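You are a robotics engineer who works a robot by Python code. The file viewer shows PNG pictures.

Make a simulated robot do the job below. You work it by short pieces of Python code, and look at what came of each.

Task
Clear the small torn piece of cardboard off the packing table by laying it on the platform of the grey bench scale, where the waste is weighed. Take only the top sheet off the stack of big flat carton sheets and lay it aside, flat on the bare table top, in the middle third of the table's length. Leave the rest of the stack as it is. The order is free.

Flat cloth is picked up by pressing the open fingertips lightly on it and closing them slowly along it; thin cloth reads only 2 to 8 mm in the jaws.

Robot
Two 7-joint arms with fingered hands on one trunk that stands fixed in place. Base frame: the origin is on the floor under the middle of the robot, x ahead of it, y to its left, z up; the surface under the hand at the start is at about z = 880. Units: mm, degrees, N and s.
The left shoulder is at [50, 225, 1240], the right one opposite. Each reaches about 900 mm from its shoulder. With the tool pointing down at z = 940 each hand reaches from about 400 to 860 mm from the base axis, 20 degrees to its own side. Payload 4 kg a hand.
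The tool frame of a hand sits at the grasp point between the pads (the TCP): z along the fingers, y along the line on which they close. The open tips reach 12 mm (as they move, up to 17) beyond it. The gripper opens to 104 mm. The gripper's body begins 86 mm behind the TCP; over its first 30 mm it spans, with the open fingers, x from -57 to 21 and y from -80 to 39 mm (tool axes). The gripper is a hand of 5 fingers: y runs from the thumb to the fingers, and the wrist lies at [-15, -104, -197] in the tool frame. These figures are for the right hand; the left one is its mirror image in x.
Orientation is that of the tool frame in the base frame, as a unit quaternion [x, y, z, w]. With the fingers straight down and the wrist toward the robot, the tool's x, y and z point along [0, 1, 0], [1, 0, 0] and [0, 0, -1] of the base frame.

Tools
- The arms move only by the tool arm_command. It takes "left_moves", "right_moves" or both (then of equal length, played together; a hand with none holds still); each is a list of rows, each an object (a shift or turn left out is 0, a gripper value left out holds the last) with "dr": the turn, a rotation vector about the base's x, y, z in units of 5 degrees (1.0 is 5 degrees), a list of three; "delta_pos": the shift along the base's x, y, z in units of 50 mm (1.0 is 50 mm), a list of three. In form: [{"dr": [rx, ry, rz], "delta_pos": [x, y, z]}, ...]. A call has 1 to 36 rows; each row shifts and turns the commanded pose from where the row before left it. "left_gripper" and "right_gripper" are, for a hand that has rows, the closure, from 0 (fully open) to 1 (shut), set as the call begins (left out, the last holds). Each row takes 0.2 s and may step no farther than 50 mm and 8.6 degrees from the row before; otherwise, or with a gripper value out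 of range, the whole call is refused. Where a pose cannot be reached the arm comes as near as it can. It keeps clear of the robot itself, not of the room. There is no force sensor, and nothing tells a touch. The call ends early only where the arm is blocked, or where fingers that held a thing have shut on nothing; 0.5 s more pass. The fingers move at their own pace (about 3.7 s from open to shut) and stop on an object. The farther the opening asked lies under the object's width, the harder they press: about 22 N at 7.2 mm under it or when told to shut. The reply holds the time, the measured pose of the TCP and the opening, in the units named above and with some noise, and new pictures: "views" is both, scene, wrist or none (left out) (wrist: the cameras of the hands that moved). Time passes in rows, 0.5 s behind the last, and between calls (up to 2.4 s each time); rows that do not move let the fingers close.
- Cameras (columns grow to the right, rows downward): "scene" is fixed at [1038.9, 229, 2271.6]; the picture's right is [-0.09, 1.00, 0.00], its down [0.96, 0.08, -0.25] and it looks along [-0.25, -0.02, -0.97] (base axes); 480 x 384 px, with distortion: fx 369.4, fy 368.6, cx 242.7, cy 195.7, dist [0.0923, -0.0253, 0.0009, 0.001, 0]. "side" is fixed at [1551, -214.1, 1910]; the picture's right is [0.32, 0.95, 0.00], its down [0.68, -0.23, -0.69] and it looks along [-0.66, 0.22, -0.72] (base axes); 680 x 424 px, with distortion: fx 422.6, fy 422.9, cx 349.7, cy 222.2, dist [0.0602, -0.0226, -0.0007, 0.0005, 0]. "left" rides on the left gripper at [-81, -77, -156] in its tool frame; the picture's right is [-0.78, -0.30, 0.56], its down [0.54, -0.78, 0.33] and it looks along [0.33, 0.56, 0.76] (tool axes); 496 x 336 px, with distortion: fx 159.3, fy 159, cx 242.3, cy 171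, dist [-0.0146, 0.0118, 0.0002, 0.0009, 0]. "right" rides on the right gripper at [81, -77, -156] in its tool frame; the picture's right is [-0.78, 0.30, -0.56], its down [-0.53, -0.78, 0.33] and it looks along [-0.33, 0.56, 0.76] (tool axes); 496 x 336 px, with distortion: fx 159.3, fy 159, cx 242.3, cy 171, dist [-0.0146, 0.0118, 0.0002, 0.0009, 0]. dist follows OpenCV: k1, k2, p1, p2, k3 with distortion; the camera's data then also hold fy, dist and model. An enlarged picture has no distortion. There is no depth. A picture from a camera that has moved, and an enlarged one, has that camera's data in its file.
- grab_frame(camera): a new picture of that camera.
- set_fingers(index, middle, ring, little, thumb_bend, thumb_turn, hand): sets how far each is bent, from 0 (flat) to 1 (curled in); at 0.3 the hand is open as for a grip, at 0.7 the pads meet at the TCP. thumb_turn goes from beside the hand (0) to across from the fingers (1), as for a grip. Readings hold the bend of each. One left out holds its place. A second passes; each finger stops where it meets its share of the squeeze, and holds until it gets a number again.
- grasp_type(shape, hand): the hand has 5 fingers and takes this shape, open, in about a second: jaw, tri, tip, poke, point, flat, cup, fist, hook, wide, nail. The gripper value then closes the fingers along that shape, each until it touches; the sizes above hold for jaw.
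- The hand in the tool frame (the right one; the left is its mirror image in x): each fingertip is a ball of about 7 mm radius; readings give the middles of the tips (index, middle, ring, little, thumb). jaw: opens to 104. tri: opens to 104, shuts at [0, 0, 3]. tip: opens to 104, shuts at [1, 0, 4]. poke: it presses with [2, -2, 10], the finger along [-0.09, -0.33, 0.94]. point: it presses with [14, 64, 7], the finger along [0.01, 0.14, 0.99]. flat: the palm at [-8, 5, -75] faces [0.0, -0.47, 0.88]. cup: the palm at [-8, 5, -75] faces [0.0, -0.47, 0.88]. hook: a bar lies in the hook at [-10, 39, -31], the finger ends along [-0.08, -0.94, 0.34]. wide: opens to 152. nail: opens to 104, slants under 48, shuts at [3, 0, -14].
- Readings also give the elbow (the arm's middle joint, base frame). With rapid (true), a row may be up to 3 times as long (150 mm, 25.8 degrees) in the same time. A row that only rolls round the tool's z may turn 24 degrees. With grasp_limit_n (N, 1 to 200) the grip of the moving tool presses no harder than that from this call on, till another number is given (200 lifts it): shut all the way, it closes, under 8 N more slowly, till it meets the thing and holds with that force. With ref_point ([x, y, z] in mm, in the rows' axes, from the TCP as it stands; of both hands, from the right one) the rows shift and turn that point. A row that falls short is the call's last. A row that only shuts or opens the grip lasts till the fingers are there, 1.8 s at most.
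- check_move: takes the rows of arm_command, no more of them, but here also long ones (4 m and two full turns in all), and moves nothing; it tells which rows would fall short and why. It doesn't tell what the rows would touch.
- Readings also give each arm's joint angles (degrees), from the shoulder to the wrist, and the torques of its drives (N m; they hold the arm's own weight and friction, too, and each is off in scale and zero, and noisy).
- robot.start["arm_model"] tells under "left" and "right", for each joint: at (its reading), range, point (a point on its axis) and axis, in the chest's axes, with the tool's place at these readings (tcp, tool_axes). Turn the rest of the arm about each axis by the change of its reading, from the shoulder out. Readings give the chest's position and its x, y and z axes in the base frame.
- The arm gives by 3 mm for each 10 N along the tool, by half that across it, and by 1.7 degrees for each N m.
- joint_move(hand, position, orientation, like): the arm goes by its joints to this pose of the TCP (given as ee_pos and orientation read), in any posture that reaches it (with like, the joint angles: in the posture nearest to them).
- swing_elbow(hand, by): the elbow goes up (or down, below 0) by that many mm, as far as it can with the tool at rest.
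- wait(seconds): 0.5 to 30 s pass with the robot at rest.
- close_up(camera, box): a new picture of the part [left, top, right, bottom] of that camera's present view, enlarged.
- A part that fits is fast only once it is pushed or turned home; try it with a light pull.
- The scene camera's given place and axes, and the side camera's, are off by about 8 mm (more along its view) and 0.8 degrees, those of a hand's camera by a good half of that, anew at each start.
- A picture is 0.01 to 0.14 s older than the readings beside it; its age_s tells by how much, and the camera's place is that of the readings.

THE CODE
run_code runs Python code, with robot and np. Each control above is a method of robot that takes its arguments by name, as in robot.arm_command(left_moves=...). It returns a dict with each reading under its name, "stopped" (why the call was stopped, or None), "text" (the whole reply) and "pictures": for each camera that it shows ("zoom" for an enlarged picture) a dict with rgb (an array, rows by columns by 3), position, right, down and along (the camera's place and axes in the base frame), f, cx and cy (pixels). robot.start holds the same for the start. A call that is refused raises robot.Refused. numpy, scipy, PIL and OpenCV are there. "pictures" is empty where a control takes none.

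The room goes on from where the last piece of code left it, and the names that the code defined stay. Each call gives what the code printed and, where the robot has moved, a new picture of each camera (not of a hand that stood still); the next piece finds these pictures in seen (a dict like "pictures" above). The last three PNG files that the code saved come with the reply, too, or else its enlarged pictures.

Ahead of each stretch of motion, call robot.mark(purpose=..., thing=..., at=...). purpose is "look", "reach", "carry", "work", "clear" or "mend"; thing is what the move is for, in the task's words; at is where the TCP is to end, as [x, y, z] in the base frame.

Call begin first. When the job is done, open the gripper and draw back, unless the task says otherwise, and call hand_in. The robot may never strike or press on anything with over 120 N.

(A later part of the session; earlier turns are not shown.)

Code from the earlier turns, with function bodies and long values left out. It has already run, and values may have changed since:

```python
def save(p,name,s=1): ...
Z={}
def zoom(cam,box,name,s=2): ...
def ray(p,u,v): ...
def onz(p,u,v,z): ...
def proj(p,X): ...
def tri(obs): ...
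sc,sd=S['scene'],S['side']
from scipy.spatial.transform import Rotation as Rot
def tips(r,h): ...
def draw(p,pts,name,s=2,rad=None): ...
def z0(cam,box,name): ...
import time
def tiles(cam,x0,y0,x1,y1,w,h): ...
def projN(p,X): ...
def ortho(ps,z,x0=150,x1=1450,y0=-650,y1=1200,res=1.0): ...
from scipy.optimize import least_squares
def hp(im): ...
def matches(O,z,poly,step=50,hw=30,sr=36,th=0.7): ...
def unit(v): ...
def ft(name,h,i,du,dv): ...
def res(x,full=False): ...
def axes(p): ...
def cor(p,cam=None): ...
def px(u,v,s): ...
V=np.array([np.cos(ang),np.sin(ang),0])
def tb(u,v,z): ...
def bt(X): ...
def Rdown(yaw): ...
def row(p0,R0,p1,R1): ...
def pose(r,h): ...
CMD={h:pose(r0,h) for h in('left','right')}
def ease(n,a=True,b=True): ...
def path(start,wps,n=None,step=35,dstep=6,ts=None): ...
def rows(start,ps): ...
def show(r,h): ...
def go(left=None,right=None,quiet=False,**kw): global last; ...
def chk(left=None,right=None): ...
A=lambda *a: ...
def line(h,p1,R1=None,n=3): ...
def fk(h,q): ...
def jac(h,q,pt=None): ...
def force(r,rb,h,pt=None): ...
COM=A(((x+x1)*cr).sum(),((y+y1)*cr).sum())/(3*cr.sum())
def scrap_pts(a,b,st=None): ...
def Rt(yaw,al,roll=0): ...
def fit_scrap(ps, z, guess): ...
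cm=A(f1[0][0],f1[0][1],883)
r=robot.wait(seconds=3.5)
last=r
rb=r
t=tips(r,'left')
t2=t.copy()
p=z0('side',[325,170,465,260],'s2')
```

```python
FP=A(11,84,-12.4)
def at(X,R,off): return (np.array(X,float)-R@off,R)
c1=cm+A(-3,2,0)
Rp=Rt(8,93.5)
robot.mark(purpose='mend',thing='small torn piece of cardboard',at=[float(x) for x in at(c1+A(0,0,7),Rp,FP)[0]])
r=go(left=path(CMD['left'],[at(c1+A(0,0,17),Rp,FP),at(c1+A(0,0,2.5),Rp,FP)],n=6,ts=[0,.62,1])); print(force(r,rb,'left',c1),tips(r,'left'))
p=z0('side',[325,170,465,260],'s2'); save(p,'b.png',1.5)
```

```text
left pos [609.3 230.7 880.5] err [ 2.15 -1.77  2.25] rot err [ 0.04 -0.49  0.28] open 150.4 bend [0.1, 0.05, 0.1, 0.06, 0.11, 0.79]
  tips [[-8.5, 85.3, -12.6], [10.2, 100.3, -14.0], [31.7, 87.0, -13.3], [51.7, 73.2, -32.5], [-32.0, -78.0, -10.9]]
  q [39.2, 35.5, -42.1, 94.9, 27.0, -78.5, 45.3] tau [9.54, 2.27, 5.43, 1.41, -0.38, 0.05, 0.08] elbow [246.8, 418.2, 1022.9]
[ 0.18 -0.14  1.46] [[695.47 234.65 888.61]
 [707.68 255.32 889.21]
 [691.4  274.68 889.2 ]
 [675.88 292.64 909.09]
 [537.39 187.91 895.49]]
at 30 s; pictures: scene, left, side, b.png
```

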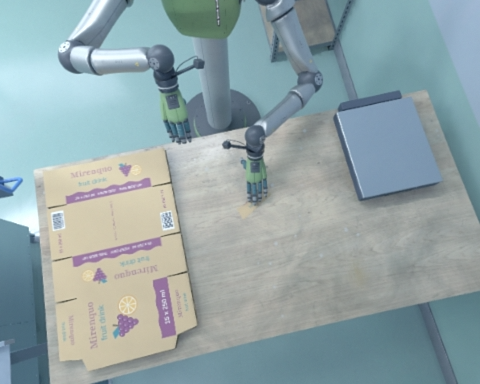

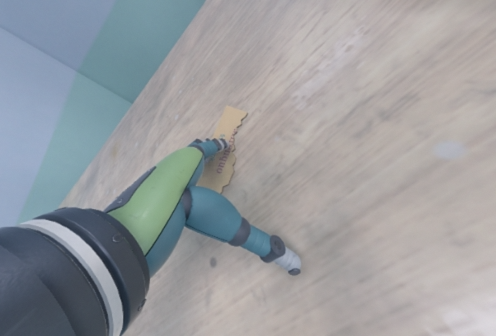

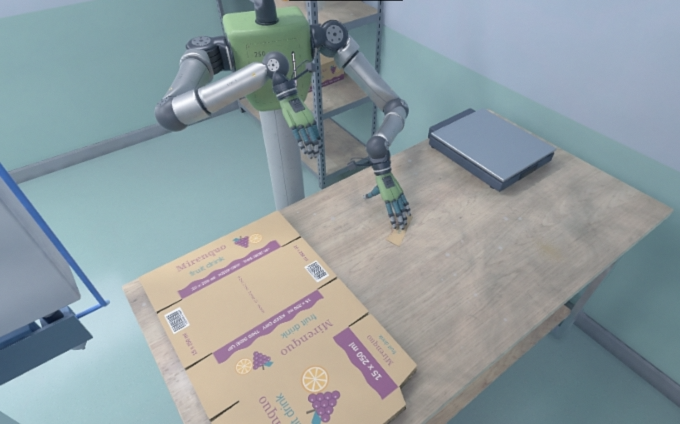

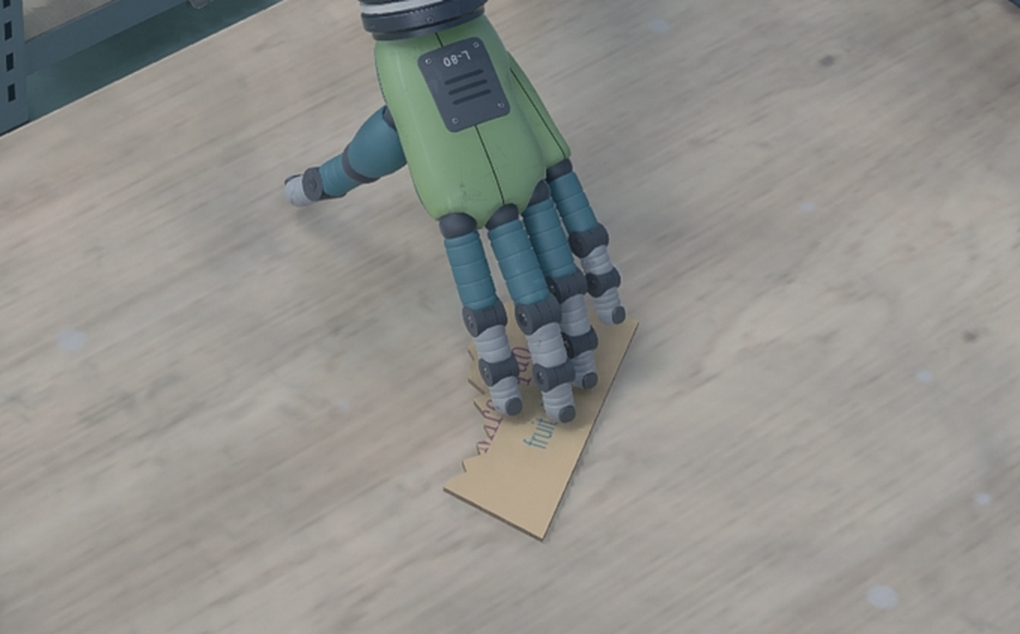

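```python
b1=bt(c1); print(b1)
robot.mark(purpose='mend',thing='small torn piece of cardboard',at=[float(x) for x in at(tb(790,22,889),Rt(42,93.5),FP)[0]])
r=go(left=[at(tb(b1[0]-d*.05,b1[1]-d,883.5),Rt(8+d*.125,93.5),FP) for d in(3,12,27,45,60)]); print(tips(r,'left'))
p=z0('side',[325,160,465,250],'s2'); save(p,'b.png',1.5)
```

```text
[804.06 302.26 883.  ]
left pos [556.5 200.  878. ] err [ 1.8  -0.5   1.75] rot err [ 0.13 -0.46 -0.13] open 152.0 bend [0.07, 0.04, 0.09, 0.06, 0.11, 0.79]
  tips [[-8.7, 87.9, -14.4], [9.2, 100.7, -15.4], [30.5, 86.9, -14.2], [51.7, 73.2, -32.5], [-32.0, -78.0, -10.9]]
  q [34.2, 34.4, -42.9, 105.9, 19.4, -88.5, 57.8] tau [8.23, 1.69, 4.56, 1.59, 0.03, -0.16, 0.03] elbow [227.7, 411.3, 1002.1]
[[644.18 215.07 887.74]
 [651.81 235.73 888.06]
 [632.82 252.6  887.59]
 [614.94 269.68 906.59]
 [490.43 148.66 893.  ]]
at 31 s; pictures: scene, left, side, b.png
```

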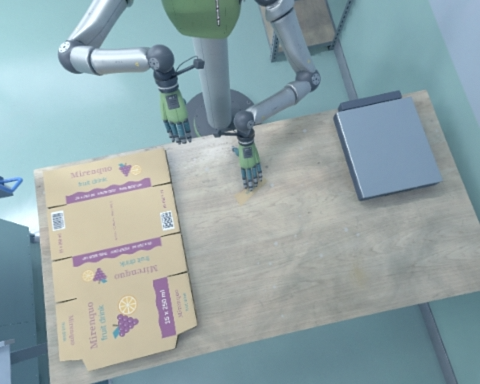

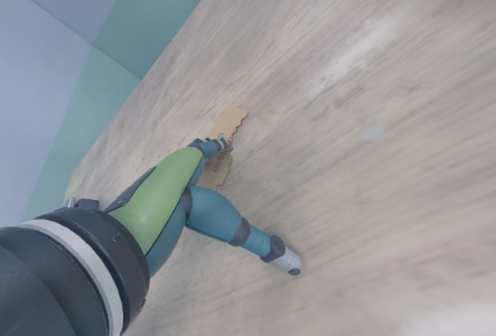

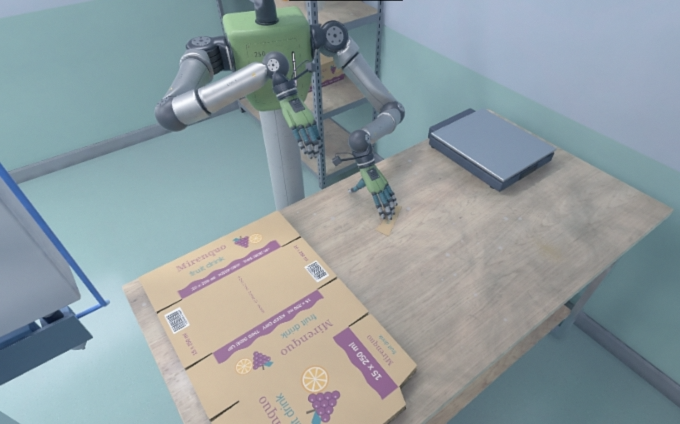

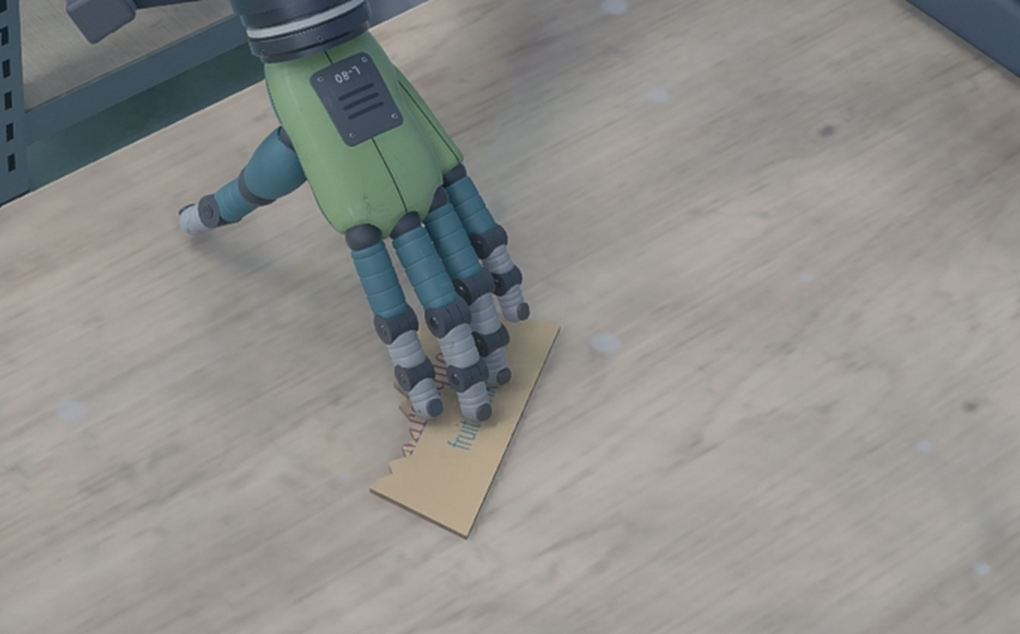

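```python
pc=cor(Z['s2']); a,b=[onz(pc,*px(u,v,1.5),883.2) for u,v in((466,535),(560,326))]; e=b-a; print(np.degrees(np.arctan2(e[1],e[0])),bt(scrap_pts(a,b,[COM])))
def slide(h,off,w0,w1,n):
    out=[]
    for s in ease(n):
        w=np.array(w0,float)*(1-s)+np.array(w1,float)*s; out.append(at(tb(*w[:3]),Rt(*w[3:]),off))
    return out
ps=slide('left',FP,(801,242.3,883.5,15.5,93.5),(800,72,883.5,38,93.5),10)
c=chk(left=ps+[at(tb(800,22,883.5),Rt(44,93.5),FP)]); print(c)
if c.startswith('every'):
    r=go(left=ps); print(bt(tips(r,'left')))
    c=proj(cor(sd,'side'),tb(800,72,890)); p=z0('side',[c[0]-57,c[1]-40,c[0]+57,c[1]+30],'s2'); save(p,'b.png',1.5)
```

```text
139.53821493996816 [[800.55 249.8  883.2 ]]
every row is in reach
left fingertips at the last pose, as now bent (base frame): [[442.0, 151.0, 887.0], [437.0, 174.0, 885.0], [413.0, 181.0, 886.0], [389.0, 186.0, 906.0], [338.0, 20.0, 893.0]]
left pos [413.8 118.3 881.1] err [ 1.98 -0.92  4.85] rot err [ 0.43 -0.79 -0.46] open 150.5 bend [0.1, 0.06, 0.1, 0.06, 0.11, 0.79]
  tips [[-8.6, 85.8, -13.2], [10.0, 98.2, -11.5], [30.5, 86.9, -14.2], [51.7, 73.2, -32.5], [-32.0, -78.0, -10.9]]
  q [47.7, 32.5, -76.6, 124.0, 22.3, -115.5, 111.8] tau [6.72, 1.28, 3.66, 1.01, 0.45, -0.32, 0.13] elbow [280.8, 397.0, 1039.0]
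[[780.02  82.06 890.39]
 [801.66  87.46 888.09]
 [817.26  70.09 891.25]
 [833.    50.88 910.1 ]
 [703.32 -64.48 895.62]]
at 34 s; pictures: scene, left, side, b.png
```

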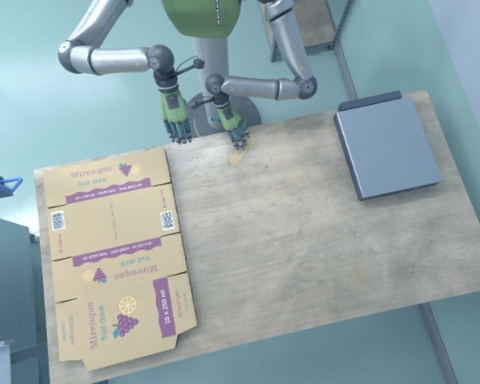

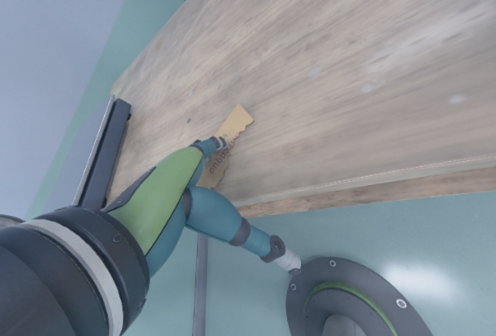

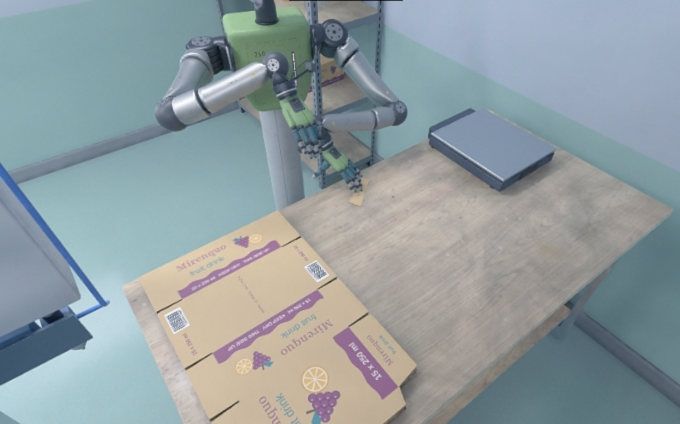

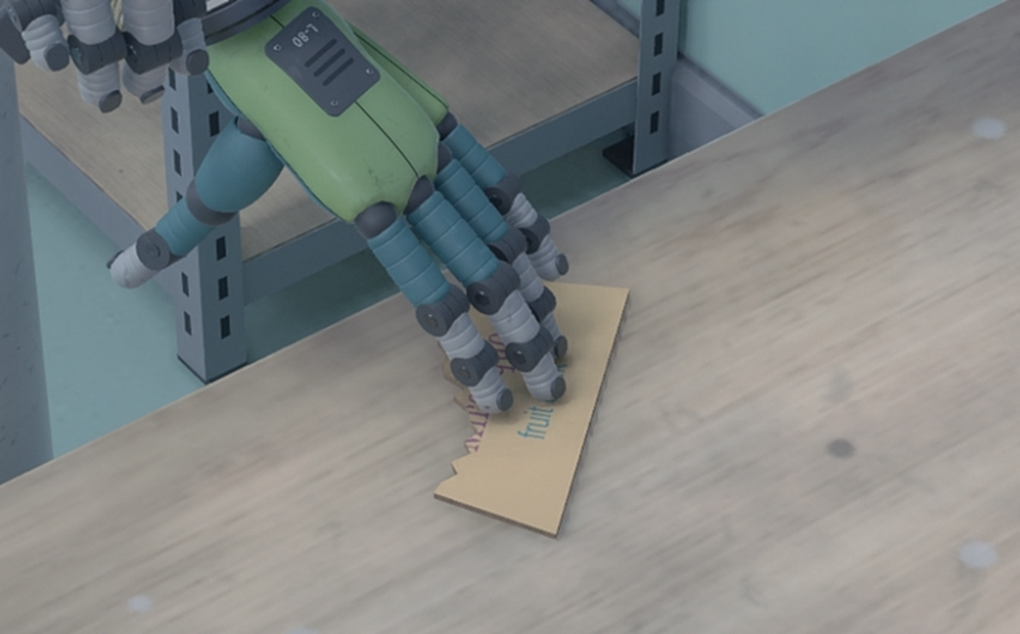

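```python
pc=cor(Z['s2']); a,b=[onz(pc,*px(u,v,1.5),883.2) for u,v in((556,534),(629,289))]; e=b-a; print(np.degrees(np.arctan2(e[1],e[0])),bt(scrap_pts(a,b,[COM])))
print(bt(scrap_pts(a,b))[11:])
print('edge',[bt(onz(pc,*px(u,v,1.5),880)) for u,v in((0,485),(700,146))])
p=z0('left',[170,90,330,230],'l2'); draw(cor(p),list(scrap_pts(a,b))+[tb(u,0,880) for u in range(700,950,20)],'a.png',2.5)
p=z0('left',[330,140,496,240],'l3'); draw(cor(p),[tb(u,0,z) for u in range(500,950,20) for z in(880,850,800)],'b.png',2.5)
```

```text
148.51620439535873 [[802.74  80.05 883.2 ]]
[[782.25  66.01 883.2 ]
 [779.85  53.44 883.2 ]
 [788.64  45.03 883.2 ]
 [790.3   37.14 883.2 ]
 [804.88  24.63 883.2 ]
 [814.82  26.46 883.2 ]
 [817.98  20.3  883.2 ]
 [824.95  18.64 883.2 ]
 [834.22  19.72 883.2 ]
 [872.63  57.46 883.2 ]]
edge [array([602.35,  -0.47, 880.  ]), array([958.75,  -1.07, 880.  ])]
at 34 s; pictures: a.png, b.png
```

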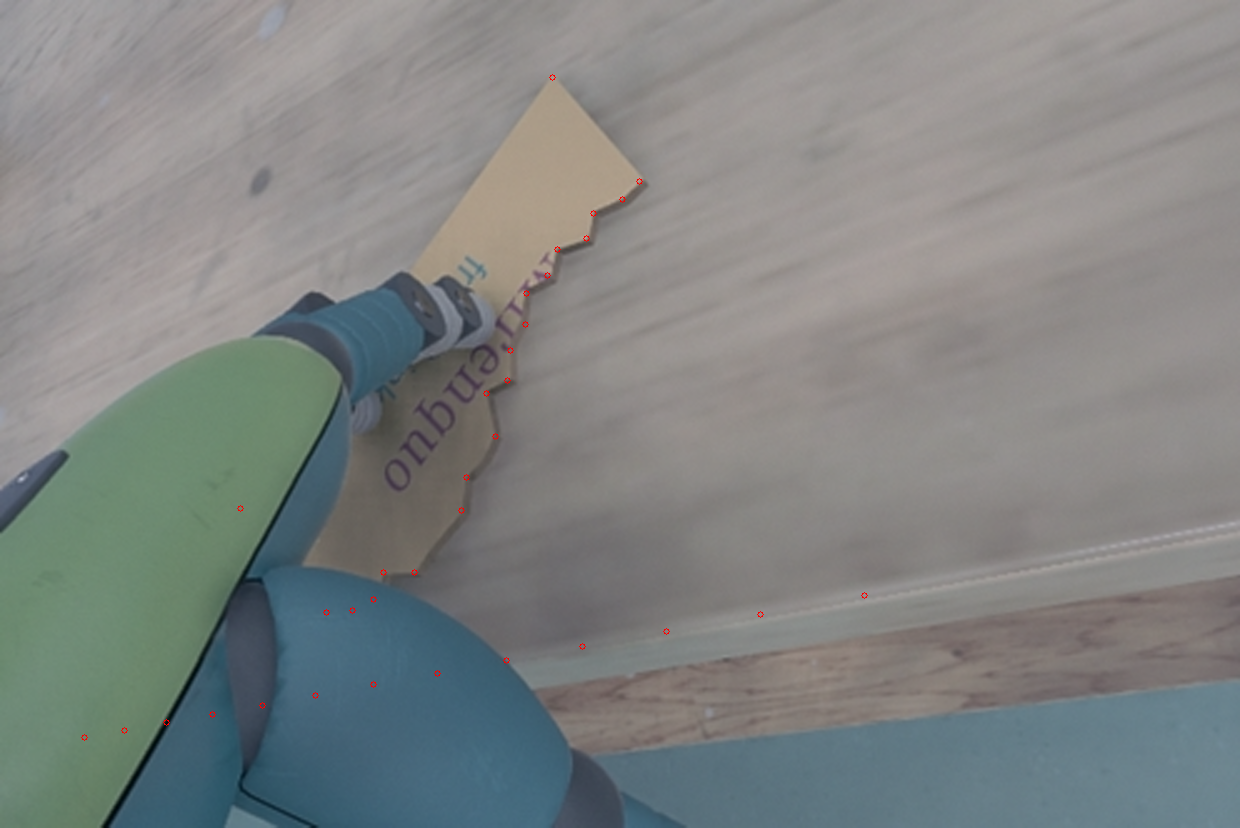

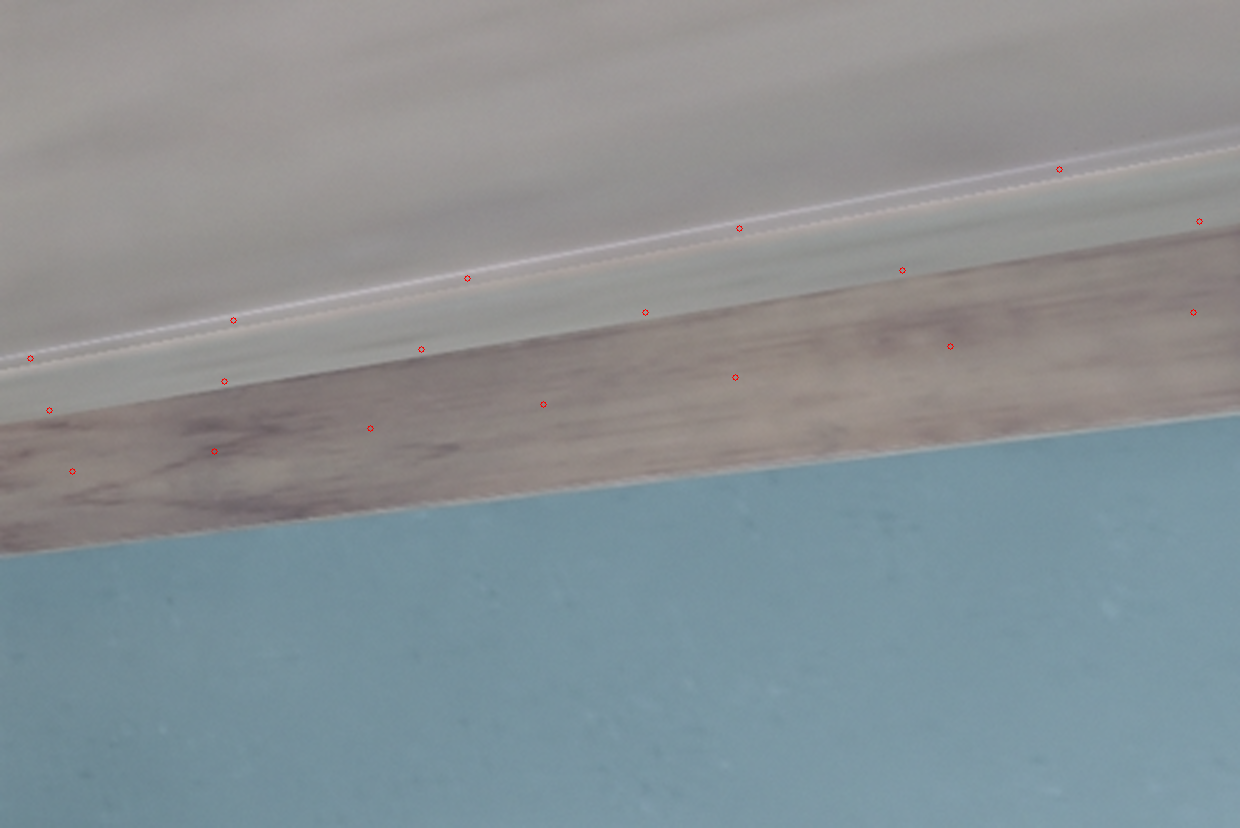

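```python
ps=slide('left',FP,(800,72,883.5,38,93.5),(800,15,883.0,37,82),5)
c=chk(left=ps); print(c)
if c.startswith('every'):
    r=go(left=ps); print(bt(tips(r,'left')))
    c=proj(cor(sd,'side'),tb(800,22,890)); p=z0('side',[c[0]-57,c[1]-40,c[0]+57,c[1]+30],'s2'); save(p,'b.png',1.5)
    P2=scrap_pts(a,b)-58*V
    p=z0('left',[170,90,330,230],'l2'); draw(cor(p),list(P2)+[tb(u,0,880) for u in range(700,950,20)],'a.png',2.5)
```

```text
every row is in reach
left fingertips at the last pose, as now bent (base frame): [[432.0, 147.0, 887.0], [430.0, 171.0, 886.0], [408.0, 179.0, 886.0], [383.0, 186.0, 903.0], [316.0, 31.0, 860.0]]
left pos [361.  105.1 862. ] err [1.92 0.59 2.97] rot err [ 0.6  -0.78 -0.28] open 150.6 bend [0.09, 0.06, 0.1, 0.06, 0.11, 0.79]
  tips [[-10.3, 86.0, -14.0], [17.8, 96.1, -10.8], [30.6, 86.0, -12.5], [51.7, 73.2, -32.5], [-32.0, -78.0, -10.9]]
  q [73.9, 19.9, -117.9, 127.8, 35.4, -115.8, 150.9] tau [7.48, -0.46, 3.98, 1.07, 0.07, -0.1, 0.18] elbow [366.8, 327.4, 1140.5]
[[ 779.84   25.24  889.25]
 [ 809.81   26.17  887.67]
 [ 818.66   12.37  887.77]
 [ 833.6    -9.32  905.54]
 [ 707.57 -120.81  860.59]]
at 36 s; pictures: scene, left, side, b.png, a.png
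```

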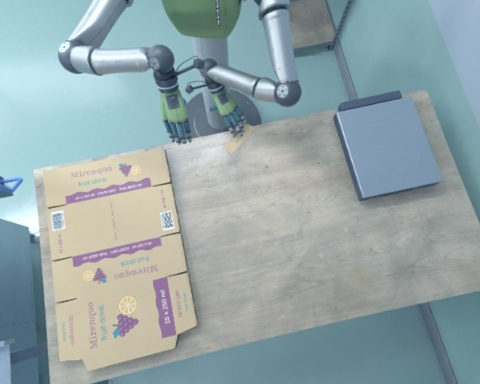

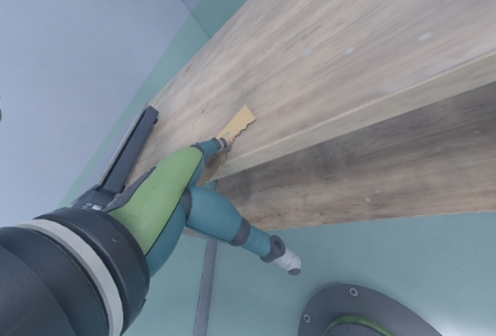

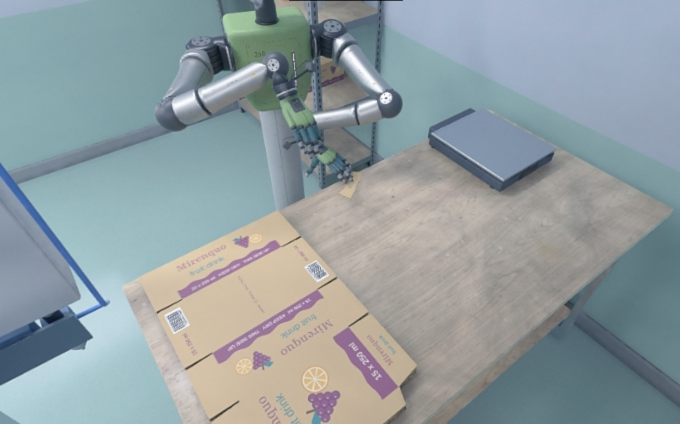

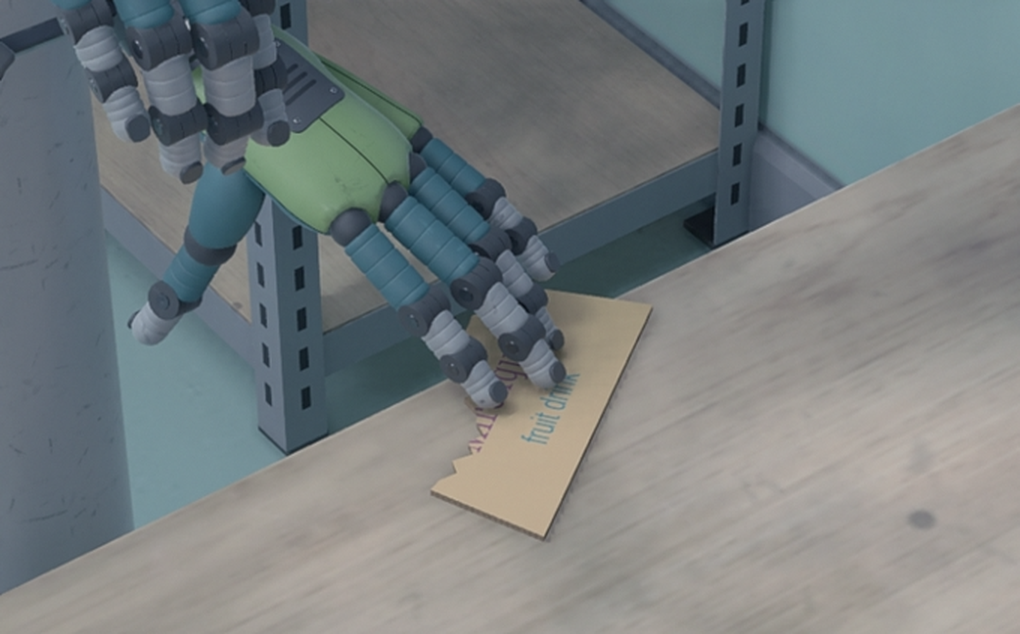

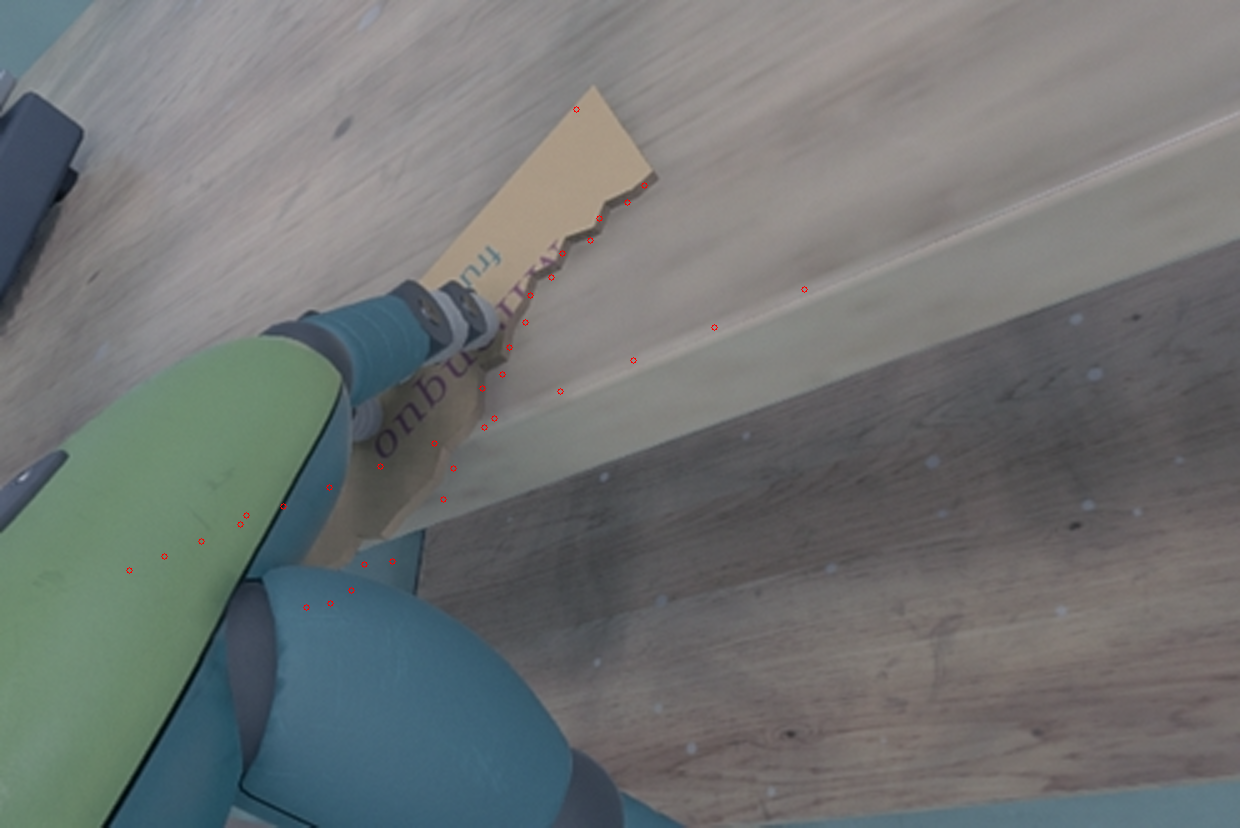

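```python
pc=cor(Z['s2']); a,b=[onz(pc,*px(u,v,1.5),883.2) for u,v in((545,538),(651,305))]; e=b-a; print(np.degrees(np.arctan2(e[1],e[0])),bt(scrap_pts(a,b,[COM])))
print(bt(scrap_pts(a,b))[11:])
s0=at(tb(800,8,883),Rt(36,81),FP)
ps=[s0]+path(s0,[at(tb(800,8,900),Rt(33,78),FP),(tb(815,-65,885),Rt(15,50)),(tb(826,-55,895),Rt(4,22))],dstep=7)
print(len(ps),chk(left=ps+[(tb(826,-21,882),Rt(4,22)),(tb(826,-21,1020),Rt(4,22)),(tb(1165,200,1020),Rt(94,28)),(tb(1165,200,950),Rt(94,28))]))
ft_=np.array(last['left_fingertips'])
for p_,R_ in ps: print(bt(p_+ft_[[0,2,3,4]]@R_.T).round(0).tolist())
```

```text
143.8677209626686 [[803.21  32.01 883.2 ]]
[[783.93  16.35 883.2 ]
 [782.55   3.63 883.2 ]
 [792.    -4.03 883.2 ]
 [794.29 -11.77 883.2 ]
 [809.83 -23.05 883.2 ]
 [819.6  -20.42 883.2 ]
 [823.25 -26.31 883.2 ]
 [830.33 -27.4  883.2 ]
 [839.48 -25.57 883.2 ]
 [874.7   15.16 883.2 ]]
15 left hand would fall short: row 6, 7, 8, 9, 10, 11, 12, 13, 14, 15, 16, 17, 18, 19 (row 6: joint 6, 7 at its end (1 is at the shoulder); short by 10.0 mm and 6.0 degrees; another posture of the arm reaches the last pose)
left fingertips at the last pose, as now bent (base frame): [[489.0, 595.0, 1034.0], [462.0, 601.0, 1042.0], [448.0, 593.0, 1033.0], [429.0, 568.0, 1031.0], [516.0, 522.0, 888.0]]
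[[780.0, 16.0, 885.0], [819.0, 4.0, 883.0], [834.0, -18.0, 901.0], [710.0, -131.0, 856.0]]
[[780.0, 16.0, 892.0], [819.0, 4.0, 891.0], [835.0, -17.0, 908.0], [713.0, -132.0, 860.0]]
[[780.0, 15.0, 903.0], [820.0, 5.0, 901.0], [836.0, -17.0, 918.0], [718.0, -134.0, 865.0]]
[[782.0, 13.0, 912.0], [822.0, 4.0, 910.0], [839.0, -18.0, 926.0], [727.0, -136.0, 864.0]]
[[787.0, 9.0, 922.0], [828.0, 3.0, 920.0], [846.0, -19.0, 934.0], [741.0, -137.0, 860.0]]
[[793.0, 5.0, 931.0], [833.0, 1.0, 929.0], [853.0, -21.0, 941.0], [755.0, -138.0, 856.0]]
[[798.0, -0.0, 939.0], [839.0, -1.0, 937.0], [859.0, -23.0, 947.0], [769.0, -137.0, 851.0]]
[[801.0, -5.0, 947.0], [842.0, -4.0, 945.0], [863.0, -26.0, 953.0], [781.0, -135.0, 846.0]]
[[803.0, -11.0, 954.0], [844.0, -7.0, 953.0], [866.0, -29.0, 959.0], [789.0, -132.0, 842.0]]
[[806.0, -17.0, 962.0], [846.0, -12.0, 960.0], [870.0, -33.0, 964.0], [794.0, -126.0, 838.0]]
[[808.0, -23.0, 968.0], [848.0, -16.0, 967.0], [873.0, -36.0, 968.0], [799.0, -120.0, 834.0]]
[[810.0, -30.0, 974.0], [850.0, -21.0, 972.0], [875.0, -40.0, 971.0], [802.0, -113.0, 831.0]]
[[811.0, -34.0, 977.0], [851.0, -24.0, 976.0], [876.0, -43.0, 973.0], [804.0, -107.0, 829.0]]
[[811.0, -37.0, 979.0], [851.0, -26.0, 978.0], [877.0, -44.0, 975.0], [804.0, -103.0, 827.0]]
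[[811.0, -39.0, 980.0], [851.0, -28.0, 979.0], [877.0, -45.0, 975.0], [804.0, -101.0, 827.0]]
at 36 s; pictures: scene, side
```

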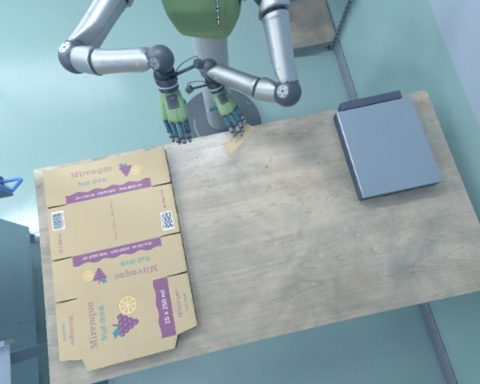

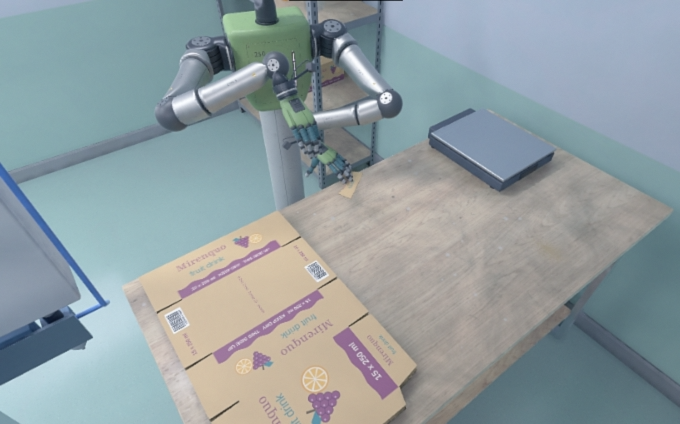

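```python
def ik(h,p,R,q0,wq=0.02,lim=True):
    rg=np.array(robot.start['arm_model'][h]['range']); q0=np.clip(np.array(q0,float),rg[:,0]+.1,rg[:,1]-.1)
    def f(q):
        P,Ax,t,Rt_=fk(h,q)
        return np.r_[t-p,np.degrees(Rot.from_matrix(Rt_@R.T).as_rotvec())*3,(q-q0)*wq]
    s=least_squares(f,q0,bounds=(rg[:,0],rg[:,1]),max_nfev=60)
    return s.x,np.linalg.norm(s.fun[:6]),fk(h,s.x)[0][3]
np.set_printoptions(precision=0)
t0=time.time()
for yw,al in((4,22),(-10,22),(-20,22),(-10,30)):
    for q0 in([-30,10,-20,115,-70,-20,150],[-20,40,-20,115,0,-50,50],[0,60,-40,115,40,-70,50],[-40,10,0,115,0,0,80]):
        print(yw,al,*ik('left',tb(826,-21,882),Rt(yw,al),q0))
print(time.time()-t0)
for yw,al in((94,28),(80,28),(70,28)):
    for q0 in([40,10,0,60,-70,-60,150],[40,30,-20,60,0,-50,50],[30,40,-40,70,40,-70,50]):
        print(yw,al,*ik('left',tb(1165,200,950),Rt(yw,al),q0))
np.set_printoptions(precision=2)
```

```text
4 22 [ -32.   23.  -27.  115. -123.  -47.  125.] 0.010539380024899203 [-110.  352.  955.]
4 22 [ -19.   38.  -47.  115. -106.  -66.  115.] 0.09038107276420408 [-30. 429. 966.]
4 22 [ -4.  45. -67. 115. -97. -80. 112.] 0.0921735232189528 [ 40. 461. 981.]
4 22 [-41. -20.   5. 115. -28.  34.  16.] 0.017984109979678878 [-149.  108.  976.]
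-10 22 [ -30.   36.  -29.  116. -124.  -45.  137.] 0.012548446491923045 [-78. 424. 982.]
-10 22 [-39.   5.  -3. 116.  -9.  29.  11.] 0.021294696658398535 [-156.  253.  958.]
-10 22 [  -8.   52.  -60.  116. -104.  -66.  126.] 0.16304734340855012 [  27.  491. 1012.]
-10 22 [-39.  -4.   3. 116. -28.  32.  28.] 0.014117769524441751 [-155.  203.  957.]
-20 22 [ -26.   46.  -33.  114. -127.  -45.  148.] 0.015390314016759277 [ -46.  467. 1005.]
-20 22 [-37.  16.  -4. 114.  -7.  31.  18.] 0.0197884481716426 [-138.  320.  960.]
-20 22 [-36.  25. -11. 114.  14.  31.  -0.] 0.022914458685438403 [-122.  369.  971.]
-20 22 [-38.   7.   2. 114. -27.  34.  35.] 0.011892635263262091 [-145.  269.  952.]
-10 30 [ -34.   34.  -24.  122. -115.  -33.  128.] 0.009328047320328731 [-100.  413.  985.]
-10 30 [-16.  52. -50. 122. -96. -56. 119.] 0.03788541839566017 [   1.  491. 1017.]
-10 30 [ -6.  56. -62. 122. -92. -63. 118.] 0.09043466507213471 [  37.  504. 1028.]
-10 30 [-41.  -0.   1. 122. -33.  19.  34.] 0.012291126664810387 [-164.  225.  963.]
0.7113335132598877
94 28 [ 15.  11.   7.  84. -89. -85.  81.] 0.01367806688334149 [156. 295. 913.]
94 28 [  19.   36.  -25.   84.  -59. -110.   88.] 0.010994253369280506 [161. 423. 973.]
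94 28 [  22.   41.  -34.   84.  -52. -115.   92.] 0.0191537316926116 [169. 445. 994.]
80 28 [  5.  17.   4.  95. -80. -76.  81.] 0.01613992151649803 [100. 327. 908.]
80 28 [  8.  39. -20.  95. -60. -98.  89.] 0.012261127048572813 [109. 440. 969.]
80 28 [  24.   55.  -50.   95.  -38. -113.  103.] 0.014388559837628948 [ 151.  502. 1050.]
70 28 [ -2.  23.   3. 100. -73. -71.  84.] 0.017669806809958215 [ 61. 364. 918.]
70 28 [  0.  41. -15. 100. -60. -88.  91.] 0.014116751078174741 [ 72. 450. 972.]
70 28 [  18.   60.  -48.  100.  -40. -105.  106.] 0.01613228945776909 [ 122.  519. 1063.]
at 36 s; pictures: none, as the robot has not moved
```

```python
s0=at(tb(800,6,883.3),Rt(35,82),FP)
tail=lambda yw:[(tb(828,-20,882),Rt(yw,22)),(tb(828,-20,1020),Rt(yw,22)),(tb(1165,200,1020),Rt(yw+85,28)),(tb(1165,200,950),Rt(yw+85,28))]
for y1,a1,yw in((10,70,0),(0,70,-5),(0,60,-5),(-10,70,-10),(5,55,-5)):
    ps=[s0]+path(s0,[at(tb(800,6,900),Rt(31,81),FP),at(tb(822,0,925),Rt(y1,a1),FP),(tb(828,-55,893),Rt(yw,22))],dstep=7)
    print(y1,a1,yw,len(ps),chk(left=ps+tail(yw)).split('\n')[0])
```

```text
10 70 0 16 left hand would fall short: row 7, 8, 9, 10, 11, 12, 13, 14, 15, 16, 17, 18, 19, 20 (row 7: the arm would meet the robot's body; short by 5.0 mm and 5.0 degrees; another posture of the arm reaches the last pose)
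0 70 -5 17 left hand would fall short: row 7, 8, 9, 10, 11, 12, 13, 14, 15, 16, 17, 18, 19, 20 (row 7: joint 4 at its end (1 is at the shoulder); short by 12.0 mm and 6.0 degrees; another posture of the arm reaches the last pose)
0 60 -5 16 left hand would fall short: row 7, 8, 9, 10, 11, 12, 13, 14, 15, 16 (row 7: joint 3, 6 at its end (1 is at the shoulder); short by 10.0 mm and 5.0 degrees; another posture of the arm reaches the last pose)
-10 70 -10 19 left hand would fall short: row 7, 8, 9, 10, 11, 12 (row 7: joint 4 at its end (1 is at the shoulder); short by 11.0 mm and 4.0 degrees; another posture of the arm reaches the last pose)
5 55 -5 16 left hand would fall short: row 7, 8, 9, 10, 11, 12, 13, 14, 15, 16, 17, 18, 19, 20 (row 7: joint 3, 6 at its end (1 is at the shoulder); short by 12.0 mm and 7.0 degrees; another posture of the arm reaches the last pose)
at 36 s; pictures: scene, side
```

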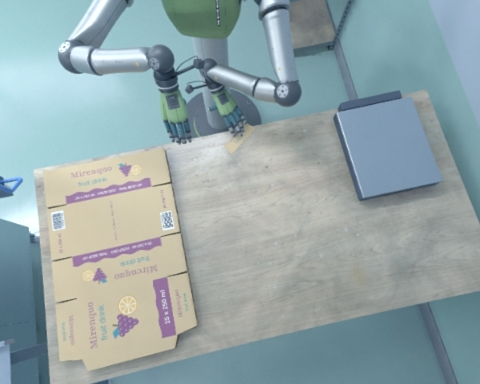

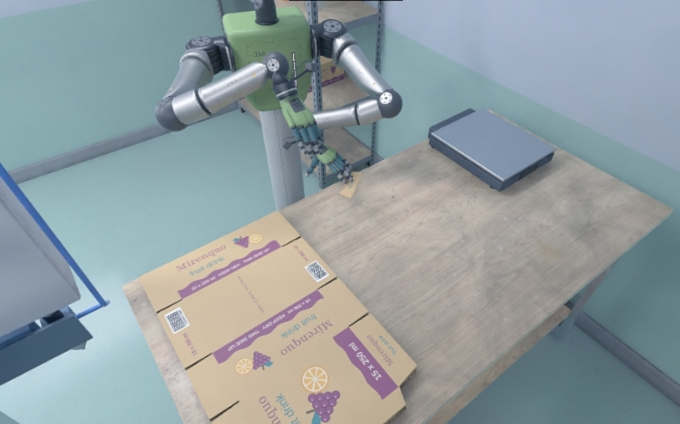

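```python
def track(h,ps,q,pr=True,every=1):
    for i,(p_,R_) in enumerate(ps):
        q,e,el=ik(h,p_,R_,q)
        if pr and (i%every==0 or i==len(ps)-1): print(q.round(0).tolist(),round(e,1),el.round(0).tolist())
    return q
mid=at(tb(815,5,912),Rt(-3,80),FP)
ps1=[s0]+path(s0,[at(tb(800,6,900),Rt(31,82),FP),mid],dstep=7)
print(chk(left=ps1).split('\n')[0])
q=track('left',ps1,last['left_joint angles'],every=2)
for q0 in([0,60,-40,135,0,-80,80],[-20,40,-20,135,-30,-60,80],[-30,20,-10,135,-30,-50,60]):
    q,e,el=ik('left',*mid,q0); print('--',q.round(0),e,el.round(0))
    track('left',path(mid,[(tb(828,-55,893),Rt(-3,22)),(tb(828,-20,882),Rt(-3,22)),(tb(850,-10,1010),Rt(5,22)),(tb(1165,200,1020),Rt(85,28)),(tb(1165,200,950),Rt(85,28))],dstep=8,step=50),q,every=4)
```

```text
left hand would fall short: row 7, 8, 9, 10 (row 7: joint 4 at its end (1 is at the shoulder); short by 10.0 mm and 5.0 degrees; no clear posture reaches the last pose from here; it does with the tool turned by [2.0, 30.0, 0.0] degrees about the base axes)
[74.0, 19.0, -120.0, 129.0, 35.0, -115.0, 152.0] 0.0 [371.0, 324.0, 1140.0]
[77.0, 21.0, -121.0, 134.0, 34.0, -114.0, 150.0] 0.0 [373.0, 334.0, 1157.0]
[82.0, 24.0, -129.0, 140.0, 25.0, -109.0, 145.0] 0.0 [371.0, 355.0, 1182.0]
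[84.0, 31.0, -137.0, 144.0, 11.0, -101.0, 135.0] 8.4 [354.0, 395.0, 1194.0]
[72.0, 48.0, -127.0, 144.0, -4.0, -92.0, 112.0] 20.0 [280.0, 475.0, 1152.0]
[57.0, 56.0, -111.0, 144.0, -8.0, -87.0, 100.0] 21.5 [225.0, 503.0, 1118.0]
-- [ -5.  46. -44. 144. -13. -79.  59.] 21.491808318972687 [ 43. 468. 987.]
[-13.0, 42.0, -38.0, 144.0, -18.0, -75.0, 55.0] 21.7 [7.0, 450.0, 975.0]
[-36.0, 38.0, -30.0, 142.0, -57.0, -47.0, 71.0] 0.0 [-102.0, 431.0, 1001.0]
[-31.0, 39.0, -39.0, 122.0, -112.0, -55.0, 119.0] 0.0 [-79.0, 436.0, 991.0]
[-30.0, 38.0, -30.0, 139.0, -94.0, -52.0, 98.0] 0.0 [-75.0, 435.0, 988.0]
[-25.0, 28.0, -17.0, 136.0, -81.0, -64.0, 83.0] 0.0 [-62.0, 385.0, 949.0]
[-6.0, 26.0, -1.0, 118.0, -69.0, -74.0, 74.0] 0.0 [37.0, 377.0, 924.0]
[9.0, 21.0, 0.0, 97.0, -76.0, -85.0, 75.0] 0.0 [124.0, 352.0, 921.0]
[8.0, 20.0, -1.0, 91.0, -78.0, -85.0, 82.0] 0.0 [117.0, 346.0, 918.0]
-- [-14.  38. -33. 144. -13. -76.  48.] 21.48688843133389 [ -4. 429. 960.]
[-19.0, 35.0, -31.0, 144.0, -17.0, -72.0, 45.0] 21.7 [-31.0, 415.0, 957.0]
[-41.0, 29.0, -23.0, 142.0, -53.0, -39.0, 62.0] 0.0 [-141.0, 387.0, 995.0]
[-35.0, 34.0, -33.0, 122.0, -117.0, -50.0, 122.0] 0.0 [-104.0, 414.0, 988.0]
[-35.0, 30.0, -23.0, 139.0, -98.0, -43.0, 99.0] 0.0 [-109.0, 395.0, 978.0]
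[-27.0, 18.0, -11.0, 136.0, -84.0, -53.0, 82.0] 0.0 [-85.0, 331.0, 935.0]
[-6.0, 17.0, 5.0, 118.0, -73.0, -65.0, 71.0] 0.0 [37.0, 327.0, 905.0]
[10.0, 14.0, 7.0, 97.0, -83.0, -77.0, 73.0] 0.0 [129.0, 311.0, 909.0]
[9.0, 13.0, 6.0, 91.0, -85.0, -78.0, 81.0] 0.0 [120.0, 308.0, 907.0]
-- [-22.  26. -24. 144. -13. -73.  34.] 21.484117320447584 [-52. 369. 937.]
[-25.0, 24.0, -23.0, 144.0, -16.0, -68.0, 33.0] 21.7 [-70.0, 362.0, 941.0]
[-46.0, 17.0, -16.0, 142.0, -44.0, -29.0, 46.0] 0.0 [-177.0, 323.0, 992.0]
[-47.0, -18.0, 6.0, 122.0, -41.0, 35.0, 31.0] 0.0 [-181.0, 117.0, 1000.0]
[-44.0, -16.0, 1.0, 139.0, -44.0, 13.0, 35.0] 0.0 [-168.0, 131.0, 982.0]
[-28.0, -23.0, 10.0, 136.0, 76.0, 10.0, -92.0] 0.1 [-82.0, 92.0, 944.0]
[4.0, -15.0, 28.0, 118.0, 94.0, 30.0, -118.0] 0.0 [90.0, 143.0, 901.0]
[17.0, -9.0, 30.0, 97.0, 75.0, 52.0, -105.0] 0.0 [171.0, 181.0, 914.0]
[15.0, -7.0, 29.0, 91.0, 73.0, 55.0, -97.0] 0.0 [158.0, 189.0, 908.0]
at 36 s; pictures: scene, side
```

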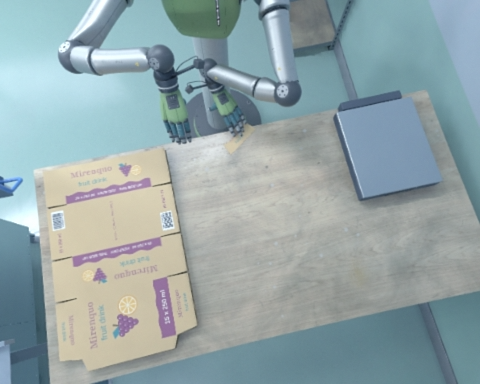

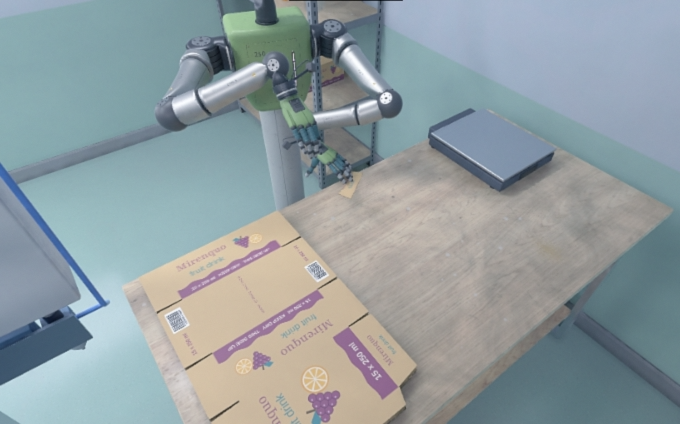

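```python
print('rack foot',onz(cor(sc,'scene'),273,61,0),onz(cor(sd,'side'),323,188,0),onz(cor(sd,'side'),371,165,0))
def swing(h,pR,q,ztar):
    rg=np.array(robot.start['arm_model'][h]['range']); out=[]
    for i in range(60):
        P,Ax,t,_=fk(h,q); J=np.hstack([np.cross(Ax,(t-P)/1000),Ax]).T; n=np.linalg.svd(J)[2][-1]
        if fk(h,q+n)[0][3][2]>P[3][2]: n=-n
        q=q+n*5; out.append(q)
        if P[3][2]<ztar: break
    out=np.array(out); return q,np.minimum(out-rg[:,0],rg[:,1]-out).min(0)
for u,v,z,y1,a1 in((800,10,905,22,78),(800,30,905,20,76),(790,40,905,15,75),(790,40,905,15,68),(800,55,905,12,70),(780,30,905,8,70),(800,30,905,10,62)):
    mid=at(tb(u,v,z),Rt(y1,a1),FP)
    ps1=[s0]+path(s0,[at(tb(800,8,898),Rt(32,81),FP),mid],dstep=7)
    q=track('left',ps1,last['left_joint angles'],pr=False)
    q2,mg=swing('left',mid,q,965)
    print((u,v,z,y1,a1),chk(left=ps1)[:60].split('\n')[0],q.round(0),q2.round(0),mg.round(0))
```

```text
rack foot [-532.59  310.02    0.  ] [-533.15  308.69    0.  ] [-659.99  702.66    0.  ]
(800, 10, 905, 22, 78) every row is in reach [  80.   21. -130.  137.   26. -112.  149.] [  19.   33.  -71.  137.  -23. -115.   84.] [ 85.  45.  19.   7. 140.  -5.  26.]
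(800, 30, 905, 20, 76) every row is in reach [  83.   22. -133.  136.   22. -109.  147.] [  15.   35.  -65.  136.  -26. -108.   79.] [ 81.  47.  17.   8. 138.  -0.  28.]
(790, 40, 905, 15, 75) every row is in reach [  85.   23. -136.  136.   17. -105.  144.] [  13.   36.  -62.  136.  -25. -101.   76.] [ 79.  48.  13.   8. 139.   5.  31.]
(790, 40, 905, 15, 68) every row is in reach [  83.   18. -141.  133.   13. -112.  149.] [ 12.  37. -66. 133. -36. -97.  79.] [ 78.  43.   8.  11. 128.   1.  26.]
(800, 55, 905, 12, 70) every row is in reach [  86.   23. -143.  135.    9. -105.  146.] [  4.  39. -54. 135. -32. -89.  72.] [ 70.  48.   6.   9. 132.   9.  29.]
(780, 30, 905, 8, 70) every row is in reach [  85.   19. -144.  136.    8. -107.  146.] [  3.  38. -58. 136. -34. -88.  71.] [ 69.  44.   5.   8. 130.   7.  29.]
(800, 30, 905, 10, 62) left hand would fall short: row 8 (row 8: joint 3, 6 at its  [  79.   19. -147.  133.    0. -115.  148.] [ -5.  39. -55. 133. -47. -80.  75.] [ 61.  44.   2.  11. 117.  -0.  27.]
at 36 s; pictures: scene, side
```

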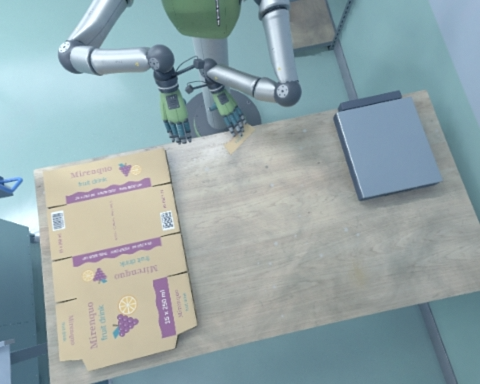

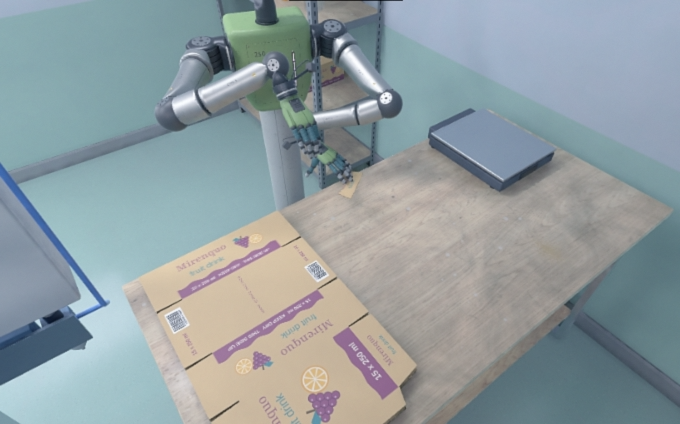

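```python
s0=at(tb(800,6,883.5),Rt(37,82),FP)
mid=at(tb(790,38,910),Rt(15,72),FP)
ps1=[at(tb(800,10,883.2),Rt(37,82),FP),s0]+path(s0,[at(tb(800,6,899),Rt(35,82),FP),mid],dstep=7,n=7,ts=[0,.27,1])
c=chk(left=ps1); print(c)
if c.startswith('every'):
    robot.mark(purpose='mend',thing='small torn piece of cardboard',at=[float(x) for x in tb(828,-20,882)])
    r=go(left=ps1)
    if not r['stopped']:
        r=robot.swing_elbow(hand='left',by=float(965-r['left_elbow'][2])); last=r; print(r['stopped']); show(r,'left')
    print(bt(tips(r,'left')))
    c=proj(cor(sd,'side'),tb(800,22,890)); p=z0('side',[c[0]-57,c[1]-40,c[0]+57,c[1]+30],'s2'); draw(cor(p),scrap_pts(a,b)-9*V,'b.png',1.5)
```

```text
every row is in reach
left fingertips at the last pose, as now bent (base frame): [[450.0, 139.0, 913.0], [454.0, 168.0, 914.0], [440.0, 179.0, 912.0], [417.0, 195.0, 927.0], [306.0, 78.0, 860.0]]
left pos [372.9 129.7 874.5] err [1.03 0.08 2.25] rot err [ 0.15  0.22 -0.01] open 152.2 bend [0.08, 0.06, 0.1, 0.06, 0.11, 0.79]
  tips [[-10.2, 87.3, -15.7], [10.8, 97.9, -12.0], [30.8, 87.2, -13.3], [51.7, 73.2, -32.5], [-32.0, -78.0, -10.9]]
  q [83.1, 22.3, -135.7, 135.7, 14.8, -108.9, 143.5] tau [8.34, -1.15, 4.33, 1.4, -0.43, -0.71, 0.06] elbow [372.0, 345.2, 1185.0]
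None
left pos [373.4 129.2 872.7] err [ 1.53 -0.42  0.45] rot err [-0.23 -0.08  0.02] open 150.5 bend [0.09, 0.06, 0.1, 0.06, 0.11, 0.79]
  tips [[-8.6, 86.3, -13.0], [10.8, 97.9, -12.0], [30.8, 87.2, -13.3], [51.7, 73.2, -32.5], [-32.0, -78.0, -10.9]]
  q [18.1, 36.7, -70.1, 135.6, -26.6, -101.9, 81.2] tau [4.51, 1.72, 3.23, 2.81, -0.94, 0.07, 0.08] elbow [149.2, 419.8, 966.1]
[[ 769.63   40.29  911.79]
 [ 788.42   52.64  914.35]
 [ 808.94   43.13  912.19]
 [ 830.88   25.01  926.03]
 [ 754.25 -116.33  859.07]]
at 40 s; pictures: scene, left, side, b.png
```

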